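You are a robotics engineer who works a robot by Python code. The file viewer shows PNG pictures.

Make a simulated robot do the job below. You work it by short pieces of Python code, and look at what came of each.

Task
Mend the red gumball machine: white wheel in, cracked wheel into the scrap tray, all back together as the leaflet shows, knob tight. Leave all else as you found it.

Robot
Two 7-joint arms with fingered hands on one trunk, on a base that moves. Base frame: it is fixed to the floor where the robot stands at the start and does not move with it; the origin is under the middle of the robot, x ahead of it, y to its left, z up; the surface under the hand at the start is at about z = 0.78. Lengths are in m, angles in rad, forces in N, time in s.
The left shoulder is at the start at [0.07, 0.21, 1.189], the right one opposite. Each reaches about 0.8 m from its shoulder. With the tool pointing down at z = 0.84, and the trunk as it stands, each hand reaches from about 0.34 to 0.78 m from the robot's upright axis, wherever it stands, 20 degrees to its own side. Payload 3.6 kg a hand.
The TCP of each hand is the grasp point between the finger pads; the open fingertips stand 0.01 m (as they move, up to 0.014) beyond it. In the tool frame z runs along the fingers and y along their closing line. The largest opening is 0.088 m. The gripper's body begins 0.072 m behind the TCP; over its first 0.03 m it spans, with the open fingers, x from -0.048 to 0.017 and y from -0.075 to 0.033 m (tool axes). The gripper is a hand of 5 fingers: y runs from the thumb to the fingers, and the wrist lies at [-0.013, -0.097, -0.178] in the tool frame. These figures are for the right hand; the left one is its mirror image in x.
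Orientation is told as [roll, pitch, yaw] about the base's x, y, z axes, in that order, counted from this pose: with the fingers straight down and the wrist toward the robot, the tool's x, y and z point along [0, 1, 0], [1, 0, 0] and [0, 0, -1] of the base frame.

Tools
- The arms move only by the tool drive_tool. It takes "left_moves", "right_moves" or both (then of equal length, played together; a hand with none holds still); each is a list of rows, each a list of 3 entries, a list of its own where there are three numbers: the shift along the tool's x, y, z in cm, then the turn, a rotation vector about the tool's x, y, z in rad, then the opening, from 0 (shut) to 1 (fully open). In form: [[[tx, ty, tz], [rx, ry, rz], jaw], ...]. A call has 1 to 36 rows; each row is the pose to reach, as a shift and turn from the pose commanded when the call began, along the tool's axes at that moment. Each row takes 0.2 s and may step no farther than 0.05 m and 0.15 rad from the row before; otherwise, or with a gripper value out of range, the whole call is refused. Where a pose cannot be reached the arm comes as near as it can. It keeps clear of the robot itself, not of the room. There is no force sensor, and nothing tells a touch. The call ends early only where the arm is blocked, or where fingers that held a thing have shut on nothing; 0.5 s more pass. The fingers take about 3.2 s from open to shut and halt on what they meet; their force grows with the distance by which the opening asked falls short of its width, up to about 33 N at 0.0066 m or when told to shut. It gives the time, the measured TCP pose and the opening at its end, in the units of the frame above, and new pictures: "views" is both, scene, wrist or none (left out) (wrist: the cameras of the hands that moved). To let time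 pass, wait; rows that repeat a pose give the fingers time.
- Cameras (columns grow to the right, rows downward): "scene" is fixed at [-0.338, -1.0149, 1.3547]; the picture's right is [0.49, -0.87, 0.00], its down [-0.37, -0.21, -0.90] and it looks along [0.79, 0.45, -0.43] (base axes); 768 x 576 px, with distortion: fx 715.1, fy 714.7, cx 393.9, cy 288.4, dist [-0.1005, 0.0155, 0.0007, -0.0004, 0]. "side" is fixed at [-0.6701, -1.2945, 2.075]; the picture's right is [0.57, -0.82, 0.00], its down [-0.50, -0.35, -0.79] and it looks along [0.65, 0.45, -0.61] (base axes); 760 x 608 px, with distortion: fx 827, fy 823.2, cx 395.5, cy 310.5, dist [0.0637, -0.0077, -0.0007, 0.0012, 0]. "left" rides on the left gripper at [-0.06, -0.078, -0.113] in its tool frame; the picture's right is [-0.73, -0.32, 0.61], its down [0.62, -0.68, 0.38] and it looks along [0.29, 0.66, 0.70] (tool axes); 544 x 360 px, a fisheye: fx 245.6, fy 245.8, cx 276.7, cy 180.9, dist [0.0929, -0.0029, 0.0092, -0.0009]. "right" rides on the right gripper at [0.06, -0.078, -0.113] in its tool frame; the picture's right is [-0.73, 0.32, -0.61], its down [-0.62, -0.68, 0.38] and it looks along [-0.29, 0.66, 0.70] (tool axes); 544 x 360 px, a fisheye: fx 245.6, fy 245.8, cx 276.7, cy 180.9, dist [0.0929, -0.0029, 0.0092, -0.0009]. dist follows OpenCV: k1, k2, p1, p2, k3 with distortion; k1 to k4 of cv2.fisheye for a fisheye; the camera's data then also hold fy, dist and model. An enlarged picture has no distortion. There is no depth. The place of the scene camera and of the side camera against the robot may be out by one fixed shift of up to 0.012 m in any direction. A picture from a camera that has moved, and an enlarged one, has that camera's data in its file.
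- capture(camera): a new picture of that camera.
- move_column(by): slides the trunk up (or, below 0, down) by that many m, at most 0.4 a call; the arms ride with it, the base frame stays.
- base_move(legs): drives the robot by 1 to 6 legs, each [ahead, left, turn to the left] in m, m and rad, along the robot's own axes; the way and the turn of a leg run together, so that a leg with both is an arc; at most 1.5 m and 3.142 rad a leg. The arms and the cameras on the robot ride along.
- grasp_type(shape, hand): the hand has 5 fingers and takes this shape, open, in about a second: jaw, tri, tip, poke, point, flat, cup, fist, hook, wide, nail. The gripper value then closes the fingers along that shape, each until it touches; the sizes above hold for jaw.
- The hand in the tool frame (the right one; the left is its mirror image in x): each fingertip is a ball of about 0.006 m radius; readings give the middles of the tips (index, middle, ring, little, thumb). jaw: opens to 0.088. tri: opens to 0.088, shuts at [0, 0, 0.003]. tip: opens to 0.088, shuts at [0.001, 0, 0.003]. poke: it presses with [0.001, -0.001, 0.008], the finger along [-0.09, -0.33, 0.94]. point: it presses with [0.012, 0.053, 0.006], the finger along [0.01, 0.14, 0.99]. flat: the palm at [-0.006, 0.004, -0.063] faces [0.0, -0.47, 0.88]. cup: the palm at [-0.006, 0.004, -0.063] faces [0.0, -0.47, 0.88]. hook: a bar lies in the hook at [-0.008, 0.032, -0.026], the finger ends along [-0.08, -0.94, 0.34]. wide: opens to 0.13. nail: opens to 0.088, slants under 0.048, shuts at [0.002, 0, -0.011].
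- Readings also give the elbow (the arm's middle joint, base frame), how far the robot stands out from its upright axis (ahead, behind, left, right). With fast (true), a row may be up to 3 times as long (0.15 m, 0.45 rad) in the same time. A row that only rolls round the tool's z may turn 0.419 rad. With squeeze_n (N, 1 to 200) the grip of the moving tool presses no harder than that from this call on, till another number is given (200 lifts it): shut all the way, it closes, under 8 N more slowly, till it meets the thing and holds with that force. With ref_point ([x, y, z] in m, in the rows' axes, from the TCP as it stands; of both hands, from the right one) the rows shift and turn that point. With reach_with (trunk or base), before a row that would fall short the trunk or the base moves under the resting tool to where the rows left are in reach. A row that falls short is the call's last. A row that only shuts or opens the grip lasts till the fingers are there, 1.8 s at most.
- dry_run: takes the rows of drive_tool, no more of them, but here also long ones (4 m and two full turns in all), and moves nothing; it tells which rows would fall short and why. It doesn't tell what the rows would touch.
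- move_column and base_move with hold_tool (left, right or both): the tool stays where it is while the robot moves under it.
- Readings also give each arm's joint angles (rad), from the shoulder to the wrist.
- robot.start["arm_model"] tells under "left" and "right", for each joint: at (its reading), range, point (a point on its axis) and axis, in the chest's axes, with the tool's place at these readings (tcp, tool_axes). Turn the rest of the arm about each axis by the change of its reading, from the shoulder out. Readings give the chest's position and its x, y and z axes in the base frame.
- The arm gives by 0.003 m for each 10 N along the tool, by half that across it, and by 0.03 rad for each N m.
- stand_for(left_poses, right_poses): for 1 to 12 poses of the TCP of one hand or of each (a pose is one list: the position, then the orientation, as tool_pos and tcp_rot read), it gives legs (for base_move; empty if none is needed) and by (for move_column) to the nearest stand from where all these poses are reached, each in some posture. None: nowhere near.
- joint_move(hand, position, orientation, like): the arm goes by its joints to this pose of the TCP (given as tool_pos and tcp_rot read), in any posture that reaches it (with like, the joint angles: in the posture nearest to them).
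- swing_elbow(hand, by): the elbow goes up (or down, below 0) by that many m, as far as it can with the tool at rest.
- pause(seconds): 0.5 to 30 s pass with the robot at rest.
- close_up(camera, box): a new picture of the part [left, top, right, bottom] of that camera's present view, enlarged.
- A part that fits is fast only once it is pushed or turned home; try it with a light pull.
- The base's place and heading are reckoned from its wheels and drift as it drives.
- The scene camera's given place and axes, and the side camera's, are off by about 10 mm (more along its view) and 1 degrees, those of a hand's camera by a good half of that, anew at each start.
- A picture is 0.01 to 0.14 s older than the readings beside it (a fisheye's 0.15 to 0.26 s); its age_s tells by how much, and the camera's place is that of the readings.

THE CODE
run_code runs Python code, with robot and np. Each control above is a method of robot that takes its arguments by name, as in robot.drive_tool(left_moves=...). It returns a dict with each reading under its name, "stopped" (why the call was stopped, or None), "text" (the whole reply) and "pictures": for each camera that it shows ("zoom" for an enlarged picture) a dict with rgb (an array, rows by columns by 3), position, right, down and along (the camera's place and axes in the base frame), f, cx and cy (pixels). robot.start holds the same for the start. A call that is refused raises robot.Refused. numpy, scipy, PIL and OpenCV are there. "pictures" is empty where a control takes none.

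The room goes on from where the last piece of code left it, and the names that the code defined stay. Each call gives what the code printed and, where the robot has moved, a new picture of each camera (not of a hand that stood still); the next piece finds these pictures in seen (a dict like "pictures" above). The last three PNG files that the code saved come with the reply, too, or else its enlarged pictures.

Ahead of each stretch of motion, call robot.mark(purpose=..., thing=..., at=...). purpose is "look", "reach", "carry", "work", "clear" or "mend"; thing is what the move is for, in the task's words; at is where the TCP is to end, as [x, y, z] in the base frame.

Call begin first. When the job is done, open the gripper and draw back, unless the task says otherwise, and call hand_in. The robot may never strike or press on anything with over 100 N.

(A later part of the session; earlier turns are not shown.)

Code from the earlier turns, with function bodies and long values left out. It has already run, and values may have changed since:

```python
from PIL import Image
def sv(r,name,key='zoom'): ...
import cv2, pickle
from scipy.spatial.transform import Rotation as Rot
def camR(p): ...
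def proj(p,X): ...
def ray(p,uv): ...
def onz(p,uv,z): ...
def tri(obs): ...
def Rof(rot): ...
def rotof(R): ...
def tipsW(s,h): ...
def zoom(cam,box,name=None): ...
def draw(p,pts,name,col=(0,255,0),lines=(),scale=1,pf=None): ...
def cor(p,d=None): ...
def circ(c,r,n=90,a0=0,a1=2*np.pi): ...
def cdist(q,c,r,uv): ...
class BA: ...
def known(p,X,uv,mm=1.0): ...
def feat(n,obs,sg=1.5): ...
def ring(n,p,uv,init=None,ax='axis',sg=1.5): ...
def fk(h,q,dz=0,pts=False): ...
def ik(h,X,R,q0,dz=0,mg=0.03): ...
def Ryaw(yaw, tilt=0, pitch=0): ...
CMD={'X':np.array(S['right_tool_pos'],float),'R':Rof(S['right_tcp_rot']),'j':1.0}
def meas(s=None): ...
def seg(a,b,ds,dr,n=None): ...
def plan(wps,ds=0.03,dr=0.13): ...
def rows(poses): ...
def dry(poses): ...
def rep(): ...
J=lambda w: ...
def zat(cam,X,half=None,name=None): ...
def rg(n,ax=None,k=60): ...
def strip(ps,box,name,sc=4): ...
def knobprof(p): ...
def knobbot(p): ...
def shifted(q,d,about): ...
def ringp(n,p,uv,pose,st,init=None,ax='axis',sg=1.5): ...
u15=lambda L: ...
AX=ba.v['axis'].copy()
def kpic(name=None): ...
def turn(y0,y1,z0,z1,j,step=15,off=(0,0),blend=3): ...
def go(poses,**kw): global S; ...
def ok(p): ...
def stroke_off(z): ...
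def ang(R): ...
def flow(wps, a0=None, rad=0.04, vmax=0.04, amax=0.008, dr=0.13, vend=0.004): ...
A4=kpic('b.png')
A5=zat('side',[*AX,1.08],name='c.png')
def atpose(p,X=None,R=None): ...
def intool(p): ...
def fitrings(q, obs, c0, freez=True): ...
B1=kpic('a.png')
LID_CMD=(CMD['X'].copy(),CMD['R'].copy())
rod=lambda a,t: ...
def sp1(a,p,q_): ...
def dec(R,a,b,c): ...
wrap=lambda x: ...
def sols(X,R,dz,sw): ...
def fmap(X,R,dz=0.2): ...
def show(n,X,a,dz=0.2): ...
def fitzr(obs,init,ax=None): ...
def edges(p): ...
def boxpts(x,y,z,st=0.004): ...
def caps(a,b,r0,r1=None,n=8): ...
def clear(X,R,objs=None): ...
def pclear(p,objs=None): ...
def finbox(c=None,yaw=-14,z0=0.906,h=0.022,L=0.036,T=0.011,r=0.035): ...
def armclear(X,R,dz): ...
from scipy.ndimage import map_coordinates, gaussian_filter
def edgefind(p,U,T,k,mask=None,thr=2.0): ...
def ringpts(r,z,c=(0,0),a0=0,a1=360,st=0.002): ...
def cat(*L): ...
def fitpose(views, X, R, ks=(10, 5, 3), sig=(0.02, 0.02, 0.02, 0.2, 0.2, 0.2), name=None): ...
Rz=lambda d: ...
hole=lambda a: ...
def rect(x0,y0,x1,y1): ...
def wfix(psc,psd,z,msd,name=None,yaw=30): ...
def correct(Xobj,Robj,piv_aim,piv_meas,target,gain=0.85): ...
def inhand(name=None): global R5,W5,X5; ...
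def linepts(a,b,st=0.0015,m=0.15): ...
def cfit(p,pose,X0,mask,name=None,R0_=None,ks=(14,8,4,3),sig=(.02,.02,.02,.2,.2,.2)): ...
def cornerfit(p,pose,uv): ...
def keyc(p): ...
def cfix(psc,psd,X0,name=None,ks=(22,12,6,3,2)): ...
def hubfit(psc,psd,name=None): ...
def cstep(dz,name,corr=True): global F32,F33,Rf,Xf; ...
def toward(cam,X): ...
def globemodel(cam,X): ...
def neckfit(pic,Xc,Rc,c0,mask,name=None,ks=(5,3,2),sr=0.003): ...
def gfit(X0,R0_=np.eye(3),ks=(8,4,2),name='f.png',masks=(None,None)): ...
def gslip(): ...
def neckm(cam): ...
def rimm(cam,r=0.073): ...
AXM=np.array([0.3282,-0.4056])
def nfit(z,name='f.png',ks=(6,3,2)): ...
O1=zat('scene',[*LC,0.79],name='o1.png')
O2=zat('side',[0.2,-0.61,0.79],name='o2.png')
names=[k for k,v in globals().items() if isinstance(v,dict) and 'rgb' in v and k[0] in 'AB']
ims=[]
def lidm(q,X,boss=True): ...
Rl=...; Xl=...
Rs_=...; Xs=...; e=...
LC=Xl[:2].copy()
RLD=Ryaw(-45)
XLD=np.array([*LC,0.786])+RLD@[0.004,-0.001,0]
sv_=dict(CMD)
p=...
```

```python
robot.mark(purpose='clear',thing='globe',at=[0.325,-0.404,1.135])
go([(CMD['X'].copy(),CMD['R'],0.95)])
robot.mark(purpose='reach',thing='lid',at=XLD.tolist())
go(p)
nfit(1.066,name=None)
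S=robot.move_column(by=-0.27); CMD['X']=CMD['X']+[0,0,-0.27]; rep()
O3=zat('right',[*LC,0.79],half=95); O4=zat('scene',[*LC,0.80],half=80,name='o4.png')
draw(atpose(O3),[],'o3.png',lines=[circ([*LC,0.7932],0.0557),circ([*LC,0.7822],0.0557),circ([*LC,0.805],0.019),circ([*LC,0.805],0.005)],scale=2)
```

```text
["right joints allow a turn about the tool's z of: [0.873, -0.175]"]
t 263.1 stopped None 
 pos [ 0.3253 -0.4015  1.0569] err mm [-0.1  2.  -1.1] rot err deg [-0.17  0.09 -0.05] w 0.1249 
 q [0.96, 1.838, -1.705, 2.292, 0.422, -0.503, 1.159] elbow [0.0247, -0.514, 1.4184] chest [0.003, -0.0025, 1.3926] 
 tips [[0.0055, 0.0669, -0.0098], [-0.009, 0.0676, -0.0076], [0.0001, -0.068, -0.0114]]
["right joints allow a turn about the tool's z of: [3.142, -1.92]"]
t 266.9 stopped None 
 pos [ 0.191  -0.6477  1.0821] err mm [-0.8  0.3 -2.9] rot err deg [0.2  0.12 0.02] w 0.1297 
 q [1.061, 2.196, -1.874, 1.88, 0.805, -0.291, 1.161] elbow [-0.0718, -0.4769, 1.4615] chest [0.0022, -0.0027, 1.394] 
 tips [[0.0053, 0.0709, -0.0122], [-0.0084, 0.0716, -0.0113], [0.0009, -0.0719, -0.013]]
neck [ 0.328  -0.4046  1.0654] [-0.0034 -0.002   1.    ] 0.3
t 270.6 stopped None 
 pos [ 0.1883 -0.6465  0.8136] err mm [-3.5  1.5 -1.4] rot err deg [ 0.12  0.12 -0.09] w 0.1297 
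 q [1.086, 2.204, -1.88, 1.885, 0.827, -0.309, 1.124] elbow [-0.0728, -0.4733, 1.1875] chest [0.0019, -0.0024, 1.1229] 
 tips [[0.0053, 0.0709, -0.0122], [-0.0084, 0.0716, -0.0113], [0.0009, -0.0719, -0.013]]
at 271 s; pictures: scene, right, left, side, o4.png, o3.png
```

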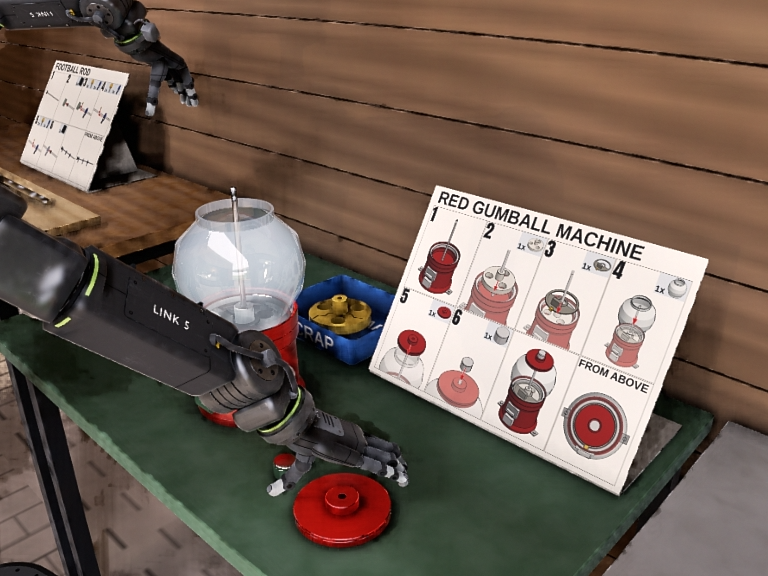

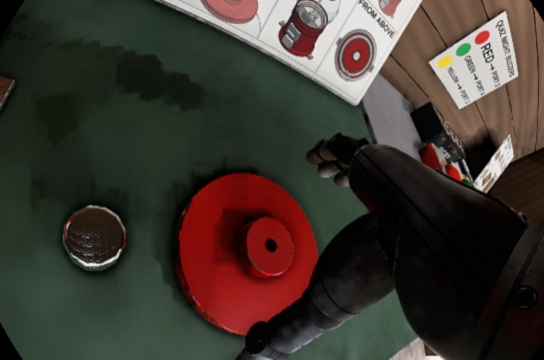

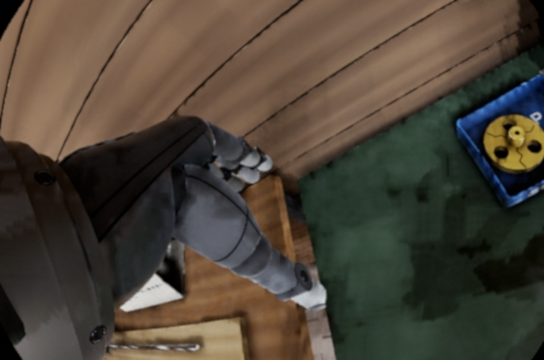

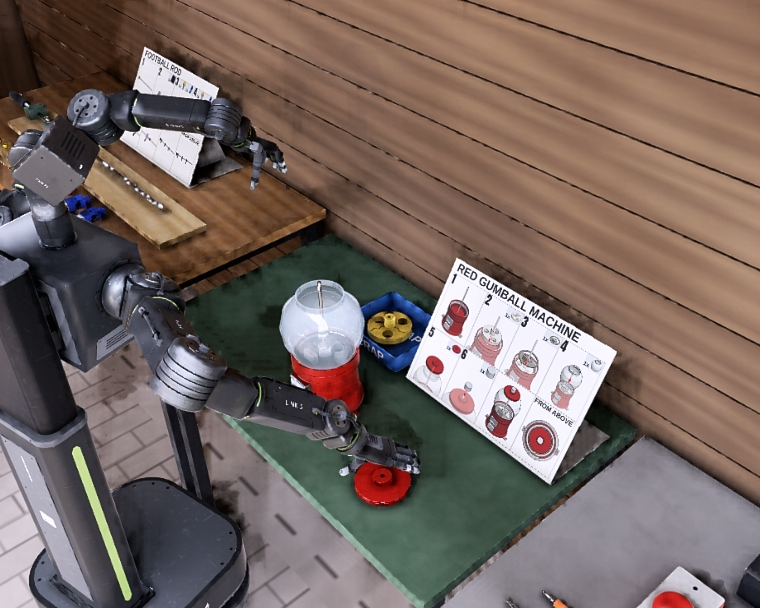

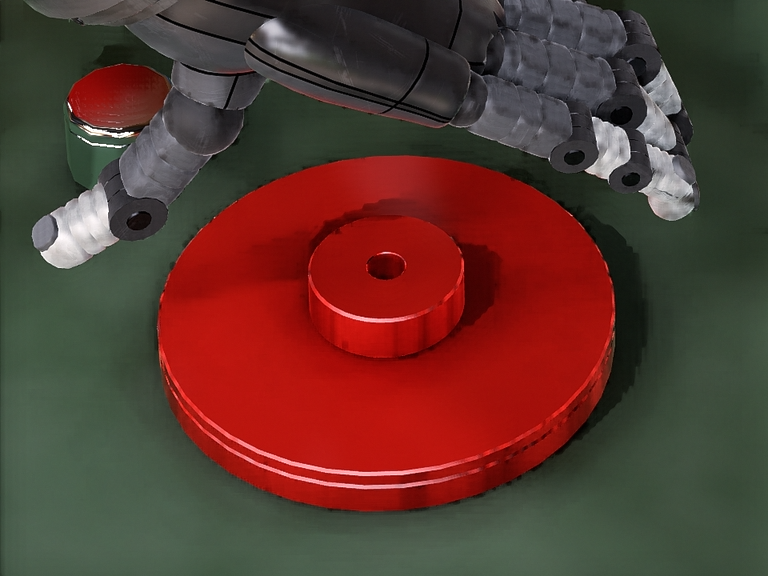

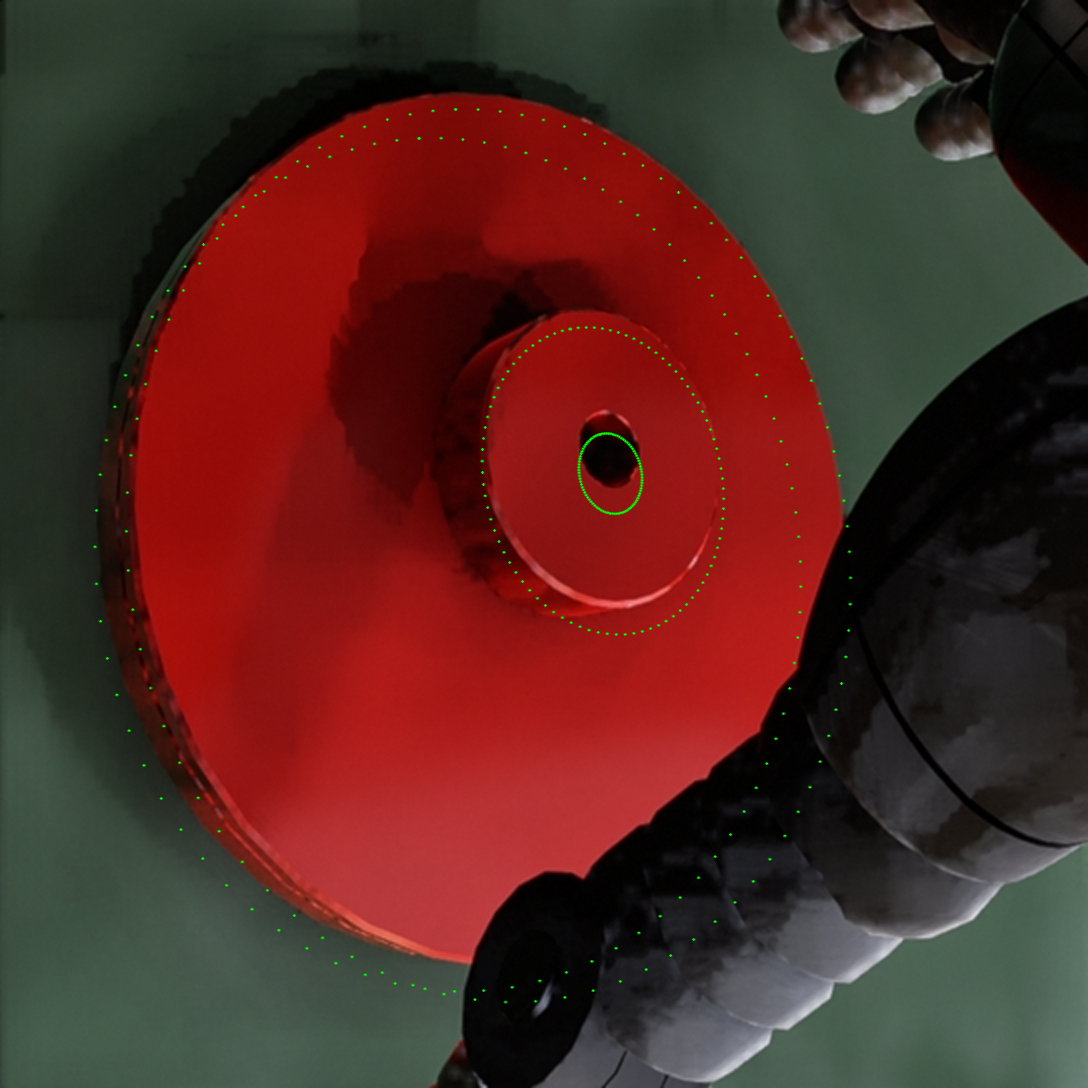

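```python
def redq(q):
    a=gaussian_filter(np.asarray(q['rgb']).astype(float),(0.7,0.7,0)); r=(a[...,0]-a[...,1])/(a[...,0]+a[...,1]+12)
    o=dict(q); o['rgb']=np.repeat((np.clip((r+0.1)/0.7,0,1)*200)[...,None],3,2)+a*0.2; return o
def lidhand(pic,c0,mask,R0_=np.eye(3),name='f1.png',ks=(16,8,4,2),sr=0.003):
    q=redq(atpose(pic)); v=np.array(q['position'])[:2]-np.array(c0)[:2]; t=np.degrees(np.arctan2(v[1],v[0]))
    M=cat(ringpts(0.0557,-0.0003,a0=t+65,a1=t+295),ringpts(0.0557,-0.0113,a0=t-45,a1=t+45))
    X_,R_,e=fitpose([(q,M,mask,1)],c0,R0_,ks=ks,sig=(.02,.02,.02,sr,sr,.001),name=name)
    print('lid',np.round(X_,4),'in tool',np.round(CMD['R'].T@(X_-CMD['X'])*1000,1),'axis',np.round(R_[:,2],4),np.round(CMD['R'].T@R_[:,2],4),e); return X_,R_
Xh,Rh=lidhand(O3,[*LC,0.7935],[[(200,544),(225,470),(270,420),(400,270),(430,230),(544,130),(544,544)]])
```

```text
lid [ 0.1928 -0.6522  0.7937] in tool [-2.2  3.6 21.3] axis [ 0.0019 -0.0079  1.    ] [-0.0042  0.0069 -1.    ] 0.24
at 271 s; pictures: f1.png
```

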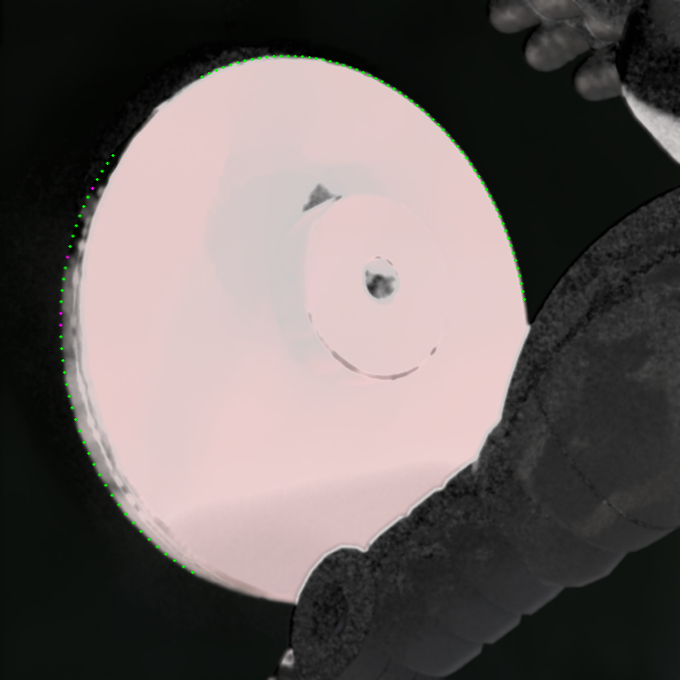

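```python
XLD=CMD['X']+CMD['R']@np.array([0.0018,0.0028,0.0310])
p=flow([dict(X=XLD,j=0.94)],vmax=0.009,vend=0.003); print(len(p))
if ok(p):
    go(p,squeeze_n=22)
    LB=[175,135,375,335]; lmk=[[(110,544),(150,450),(330,280),(370,200),(310,120),(300,60),(544,0),(544,544)]]
    O5=zoom('right',LB,'o5.png'); Xh,Rh=lidhand(O5,Xh,lmk,ks=(8,4,2))
    O6=zat('scene',[*LC,0.795],half=72,name='o4.png')
```

```text
4
["right joints allow a turn about the tool's z of: [3.142, -1.92]"]
t 271.9 stopped None 
 pos [ 0.1928 -0.6481  0.7821] err mm [-2.2  0.6 -1.9] rot err deg [-0.04  0.04  0.02] w 0.1224 
 q [1.223, 2.152, -2.016, 1.826, 0.719, -0.318, 1.178] elbow [-0.0712, -0.4822, 1.1592] chest [0.0018, -0.0024, 1.123] 
 tips [[0.0045, 0.0661, -0.0088], [-0.0096, 0.0669, -0.0081], [-0.0004, -0.0667, -0.009]]
lid [ 0.1929 -0.6509  0.7959] in tool [ -3.    0.  -11.9] axis [ 0.0001 -0.0264  0.9997] [-0.0186  0.0187 -0.9997] 0.37
at 272 s; pictures: scene, right, side, o5.png, f1.png, o4.png
```

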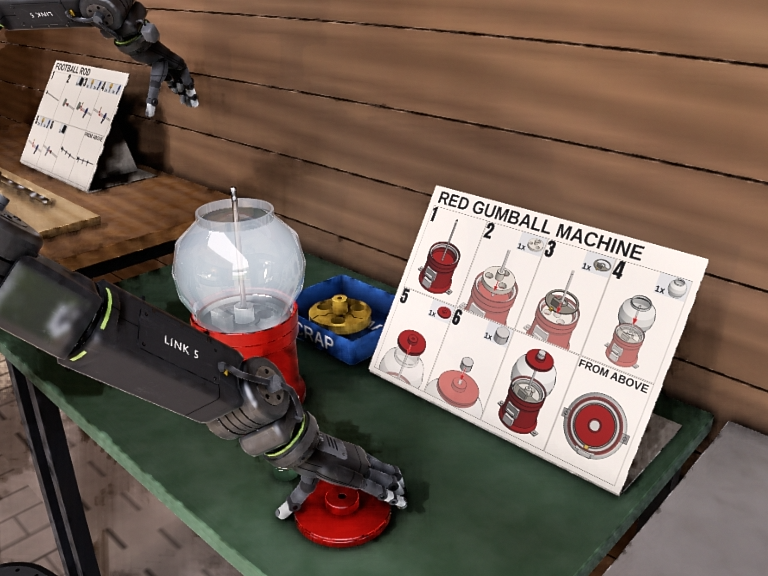

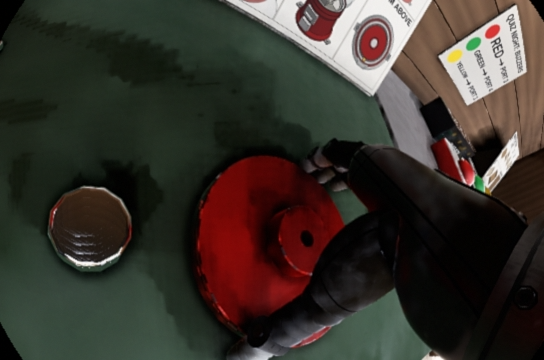

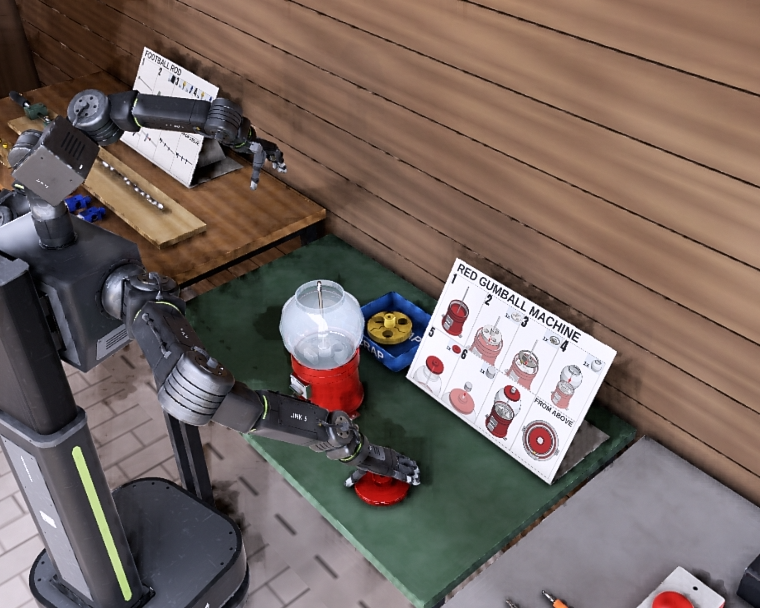

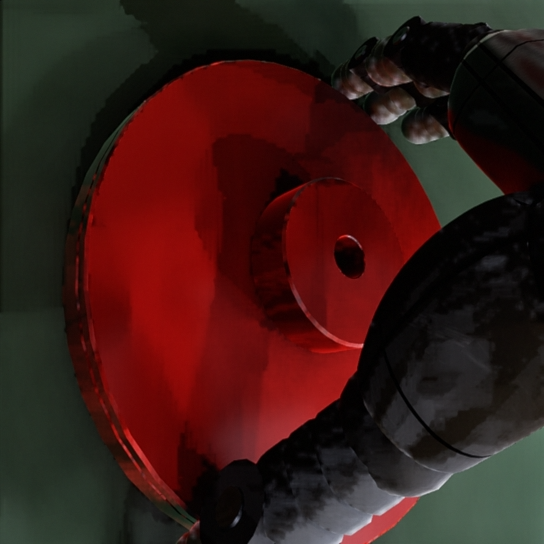

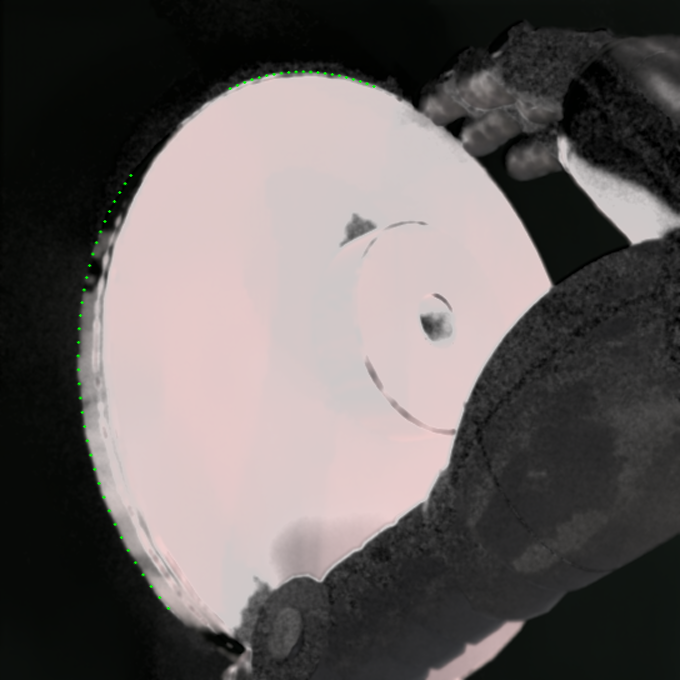

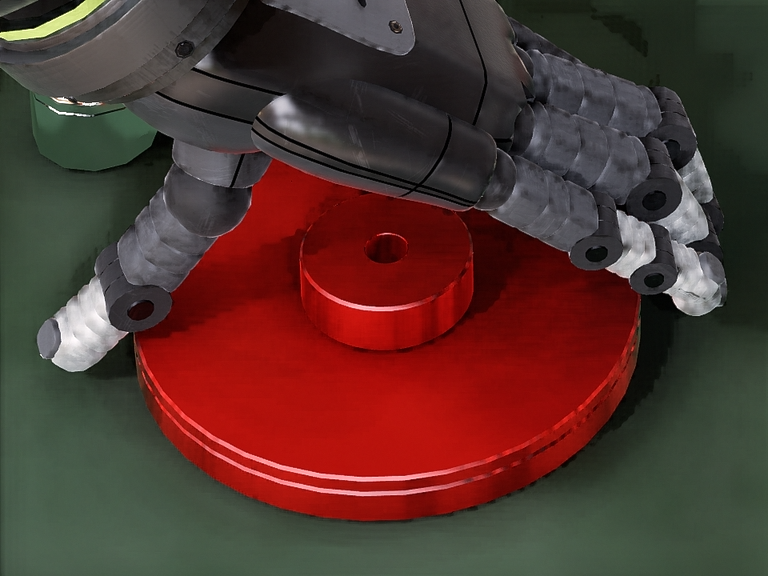

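```python
lmk=[[(165,544),(200,470),(260,450),(360,350),(420,240),(520,180),(544,470),(430,492),(345,520),(335,544)],rect(325,50,420,135)]
Xh,Rh=lidhand(O5,[0.1928,-0.6522,0.7937],lmk,ks=(6,4,2),sr=0.001)
q=atpose(O5); print(proj(q,Xh+[0,0,0.0115]))
O7=zoom('scene',[255,470,383,566],'o7.png'); O8=zat('side',[*LC,0.795],name='o8.png')
```

```text
lid [ 0.1933 -0.6513  0.7952] in tool [ -3.    0.6 -11.2] axis [ 0.     -0.0054  1.    ] [-0.0038  0.0039 -1.    ] 0.28
[[348.3222 255.061 ]]
at 272 s; pictures: f1.png, o7.png, o8.png
```

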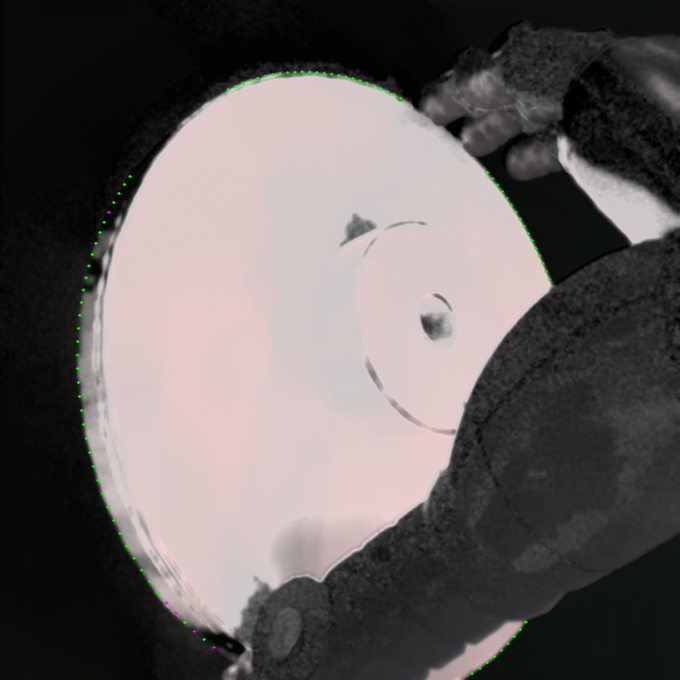

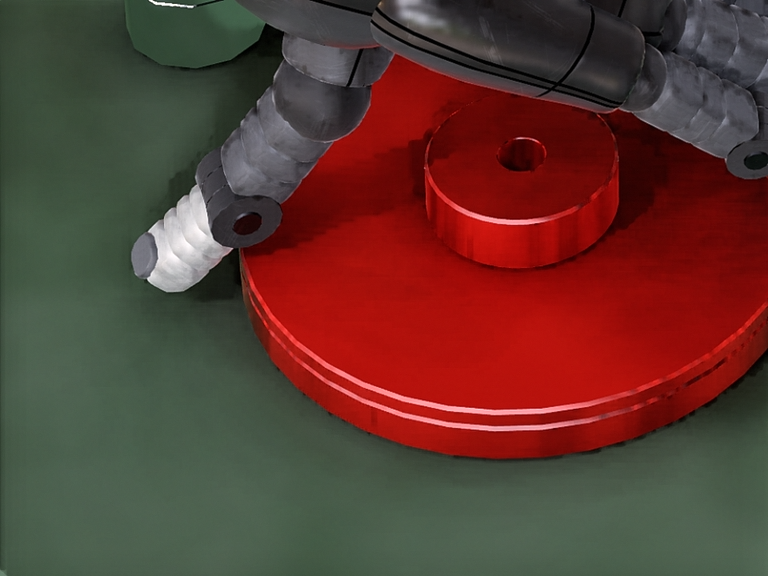

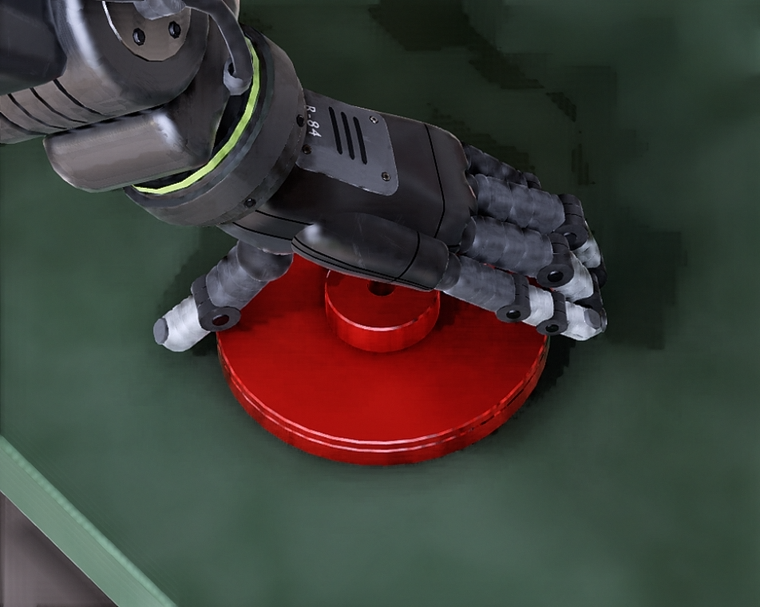

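```python
X1=CMD['X']+CMD['R']@np.array([0.0007,-0.003,-0.0008])
go([(X1,CMD['R'],0.94),(X1,CMD['R'],0)],squeeze_n=22); print(S['right_fingertips'])
O9=zoom('right',LB,'o5.png'); Xh,Rh=lidhand(O9,Xh,lmk,ks=(8,4,2),sr=0.002,name=None)
O7=zoom('scene',[265,445,420,561],'o7.png'); O8=zat('side',[*LC,0.795],name='o8.png')
```

```text
["right joints allow a turn about the tool's z of: [3.142, -1.92]"]
t 273.6 stopped None 
 pos [ 0.1912 -0.646   0.7844] err mm [-2.2  0.1 -0.4] rot err deg [0.12 0.2  0.14] w 0.1051 
 q [1.213, 2.161, -2.007, 1.836, 0.723, -0.316, 1.175] elbow [-0.0719, -0.4799, 1.1667] chest [0.0019, -0.003, 1.1226] 
 tips [[0.005, 0.0571, -0.0024], [-0.0096, 0.0595, -0.0026], [-0.0001, -0.0583, -0.0028]]
[[0.005, 0.0571, -0.0024], [-0.0096, 0.0595, -0.0026], [-0.0224, 0.0558, -0.002], [-0.0356, 0.0497, -0.0176], [-0.0001, -0.0583, -0.0028]]
lid [ 0.1905 -0.6511  0.7943] in tool [-5.6  1.4 -9.5] axis [-0.0091 -0.0483  0.9988] [-0.0406  0.0277 -0.9988] 0.3
at 274 s; pictures: scene, right, side, o5.png, o7.png, o8.png
```

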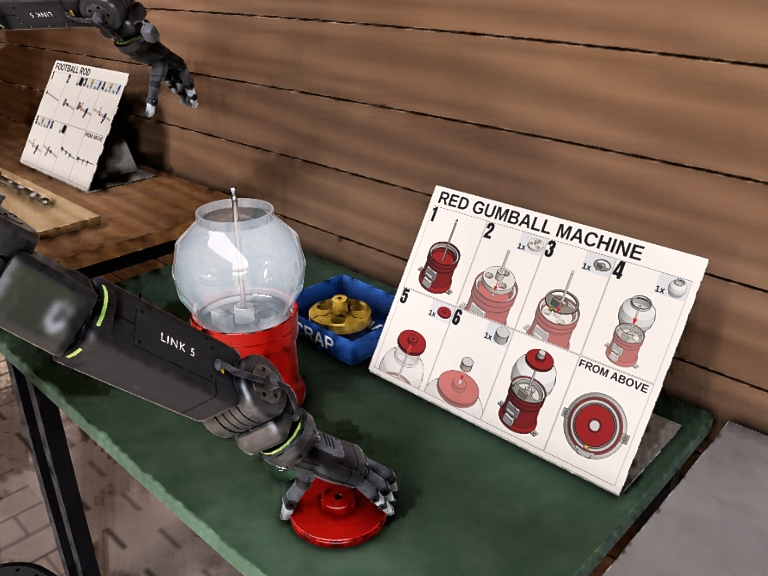

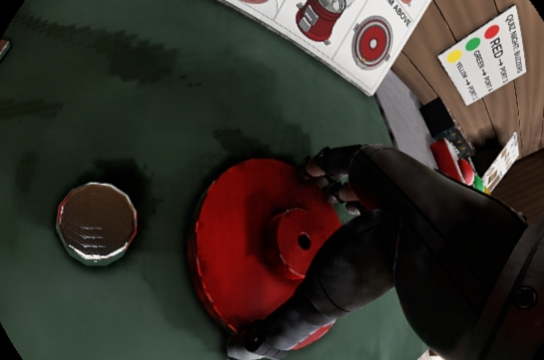

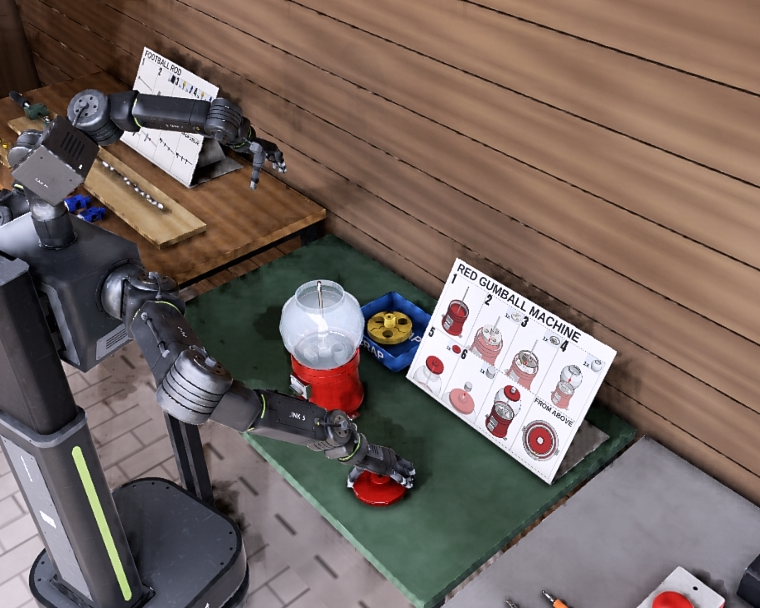

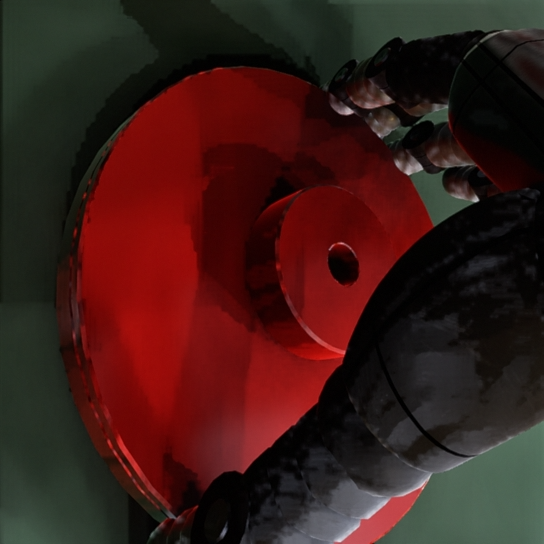

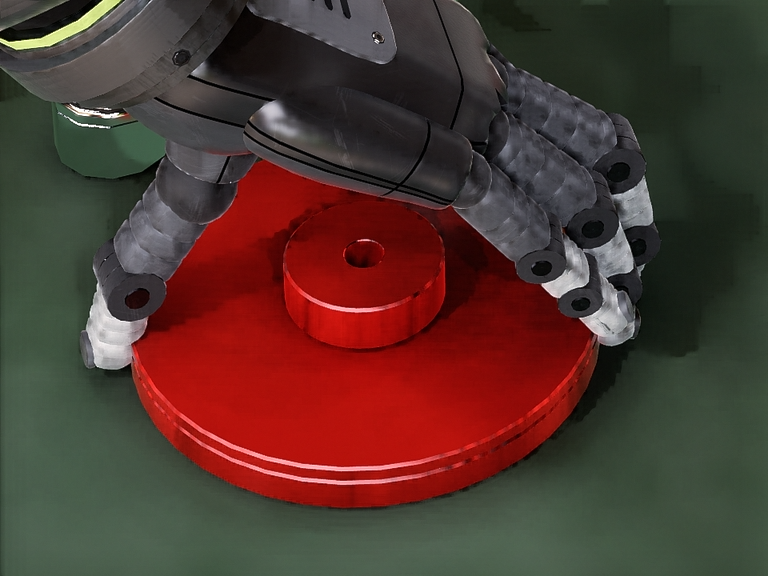

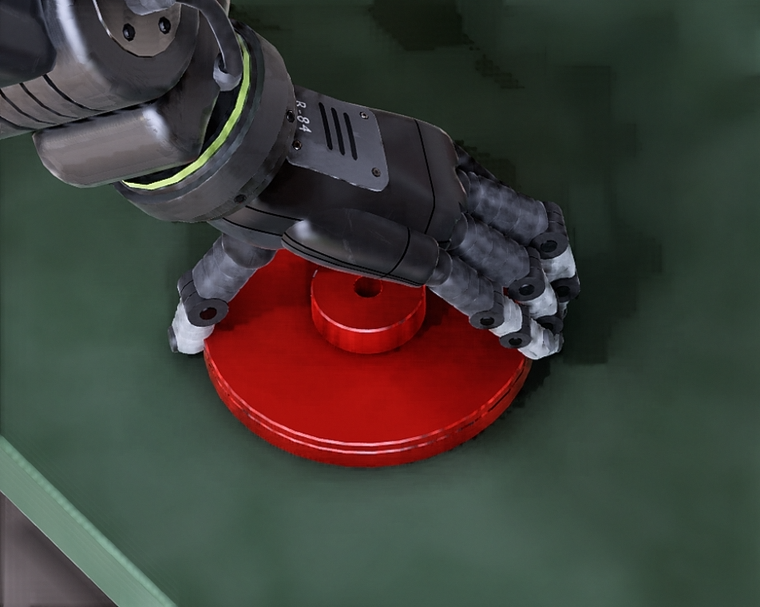

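```python
import time
lmk=[[(140,544),(150,520),(200,470),(260,450),(360,350),(420,240),(520,180),(544,470),(430,480),(345,510),(330,544)],rect(315,40,440,185)]
def holepx(p):
    a=np.asarray(p['rgb']).astype(float)[215:320,300:390,0]; m=(gaussian_filter(a,1)<0.6*np.median(a)).astype('uint8')
    n,l,st,c=cv2.connectedComponentsWithStats(m); i=1+np.argmin(np.linalg.norm(c[1:]-[43,50],axis=1)); return np.round(c[i]+[300,215],1),st[i,4]
Xh,Rh=lidhand(O9,Xh,lmk,R0_=Rh,ks=(6,4,2),sr=0.05,name=None); print(holepx(O9))
robot.mark(purpose='carry',thing='lid',at=[0.327,-0.400,1.061])
go(plan([dict(X=CMD['X']+[0,0,0.002],n=1),dict(X=CMD['X']+[0,0,0.010],n=2)]),squeeze_n=22); print(S['right_fingertips'])
Q1=zoom('right',LB); Xh,Rh=lidhand(Q1,Xh+[0,0,0.009],lmk,R0_=Rh,ks=(8,4,2),sr=0.05,name=None); print(holepx(Q1))
time.sleep(2)
Q2=zoom('right',LB); Xh,Rh=lidhand(Q2,Xh,lmk,R0_=Rh,ks=(8,4,2),sr=0.05); print(holepx(Q2))
strip([O9,Q1,Q2],[0,0,544,544],'o5.png',1)
O7=zoom('scene',[265,445,420,561],'o7.png')
```

```text
lid [ 0.1903 -0.6513  0.7938] in tool [-5.8  1.5 -9. ] axis [-0.006  -0.0407  0.9992] [-0.033   0.0245 -0.9992] 0.43
(array([342.9, 266. ]), np.int32(812))
["right joints allow a turn about the tool's z of: [3.142, -1.92]"]
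t 274.8 stopped None 
 pos [ 0.1922 -0.6447  0.7952] err mm [-1.2  1.4  0.4] rot err deg [ 0.36  0.36 -0.09] w 0.0997 
 q [1.155, 2.168, -1.953, 1.855, 0.77, -0.319, 1.157] elbow [-0.0698, -0.4776, 1.1712] chest [0.002, -0.0027, 1.1227] 
 tips [[0.0047, 0.0521, 0.0], [-0.0101, 0.0535, -0.001], [-0.0006, -0.0538, 0.0]]
[[0.0047, 0.0521, 0.0], [-0.0101, 0.0535, -0.001], [-0.0224, 0.0505, -0.0014], [-0.0359, 0.0479, -0.0167], [-0.0006, -0.0538, 0.0]]
lid [ 0.1911 -0.6497  0.8004] in tool [-4.1  0.9 -5.6] axis [-0.0018 -0.0504  0.9987] [-0.0369  0.0344 -0.9987] 0.74
(array([314.6, 295.2]), np.int32(990))
lid [ 0.191  -0.6484  0.8019] in tool [-3.3 -0.1 -7.1] axis [-0.0201 -0.1012  0.9947] [-0.0858  0.0573 -0.9947] 0.61
(array([314.6, 295.2]), np.int32(989))
at 275 s; pictures: scene, right, side, f1.png, o5.png, o7.png
```

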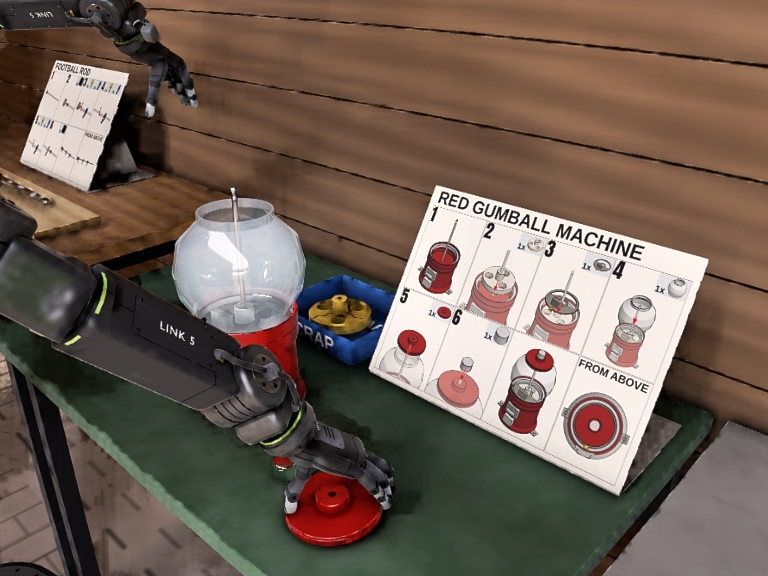

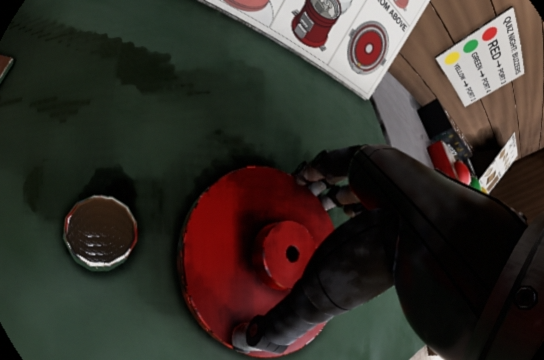

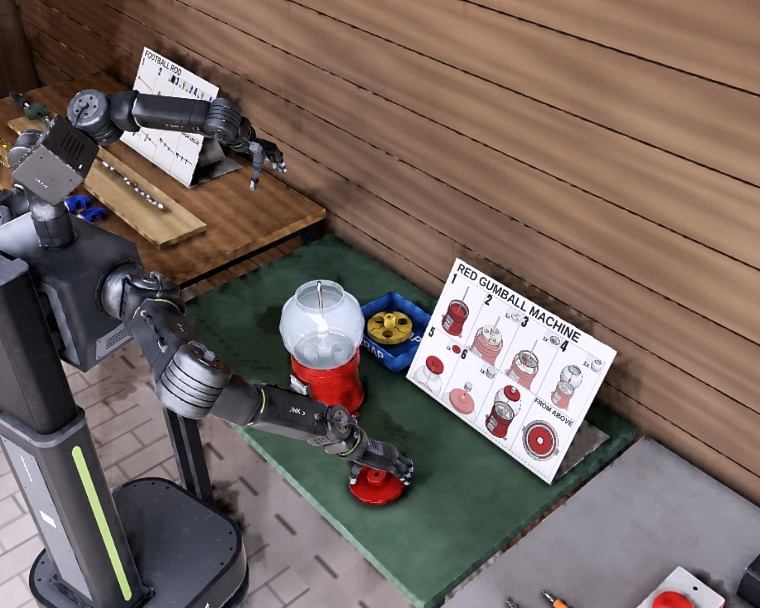

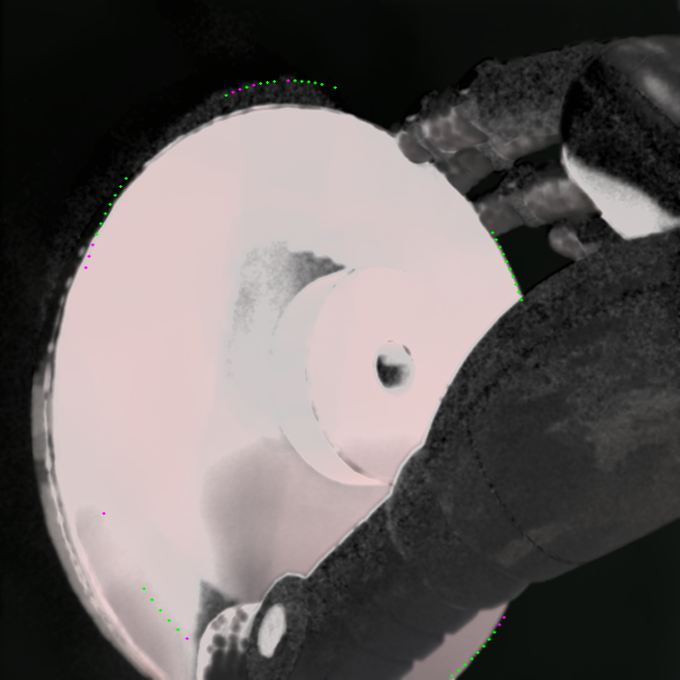

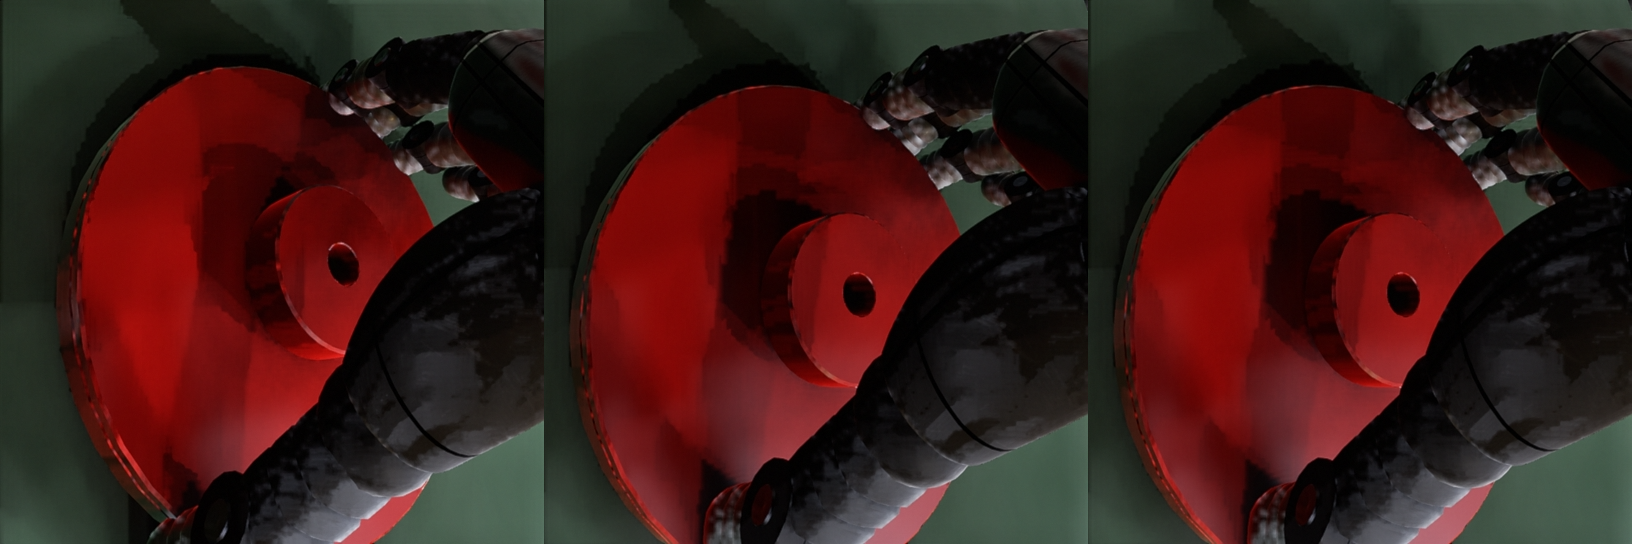

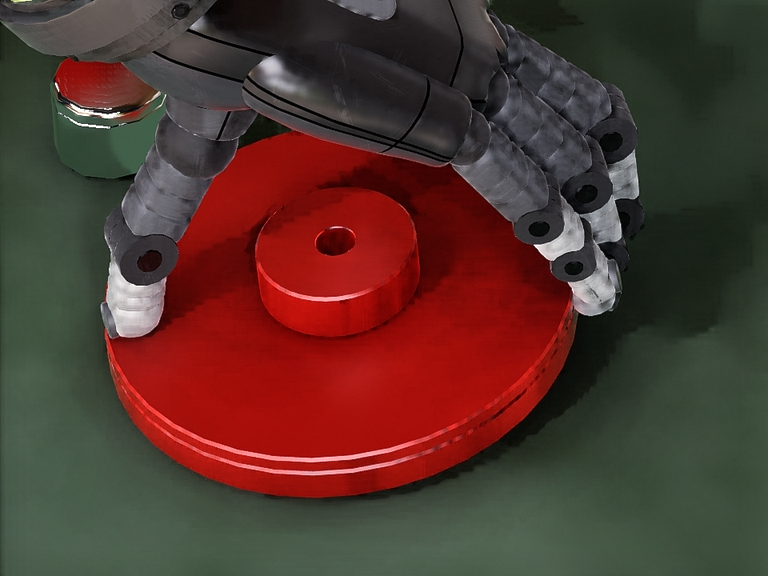

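```python
O8=zat('side',[*LC,0.795])
Xm,Rm=meas(); T=np.array(S['right_fingertips'])@Rm.T+Xm
def ballc(q,c,r=0.006):
    d=c-np.array(q['position']); d/=np.linalg.norm(d); u=np.cross(d,[0,0,1.]); u/=np.linalg.norm(u); v=np.cross(d,u); a=np.linspace(0,6.283,40)[:,None]; return c+r*(np.cos(a)*u+np.sin(a)*v)
R1=Rot.from_rotvec(np.array([-0.707,-0.707,0])*0.12).as_matrix()
Xl2,Rl2,e=fitpose([(redq(cor(O7)),lidm(O7,LC),[rect(0,0,768,150),rect(90,100,240,340),rect(440,100,700,320)],1),(redq(cor(O8)),lidm(O8,LC),[rect(0,0,760,335)],1)],[0.183,-0.646,0.80],R1,ks=(25,12,6,3,2),sig=(.02,.02,.02,.2,.2,.001),name='f1.png'); print(Xl2,Rl2[:,2],e)
print('tips in lid frame',np.round((T-Xl2)@Rl2*1000,1))
draw(cor(O7),T,'o7.png',lines=[ballc(cor(O7),t) for t in T],scale=2)
q=atpose(Q2,Xm,Rm); draw(q,T,'o5.png',lines=[ballc(q,t) for t in T],scale=2)
```

```text
[ 0.1838 -0.6432  0.7964] [-0.0366  0.0493  0.9981] 0.27
tips in lid frame [[ 48.3 -34.9  -5.1]
 [ 38.9 -46.4  -4.4]
 [ 28.1 -53.   -3.9]
 [ 17.3 -61.5  11.5]
 [-30.   36.2   2.2]]
at 275 s; pictures: f1.png, o7.png, o5.png
```

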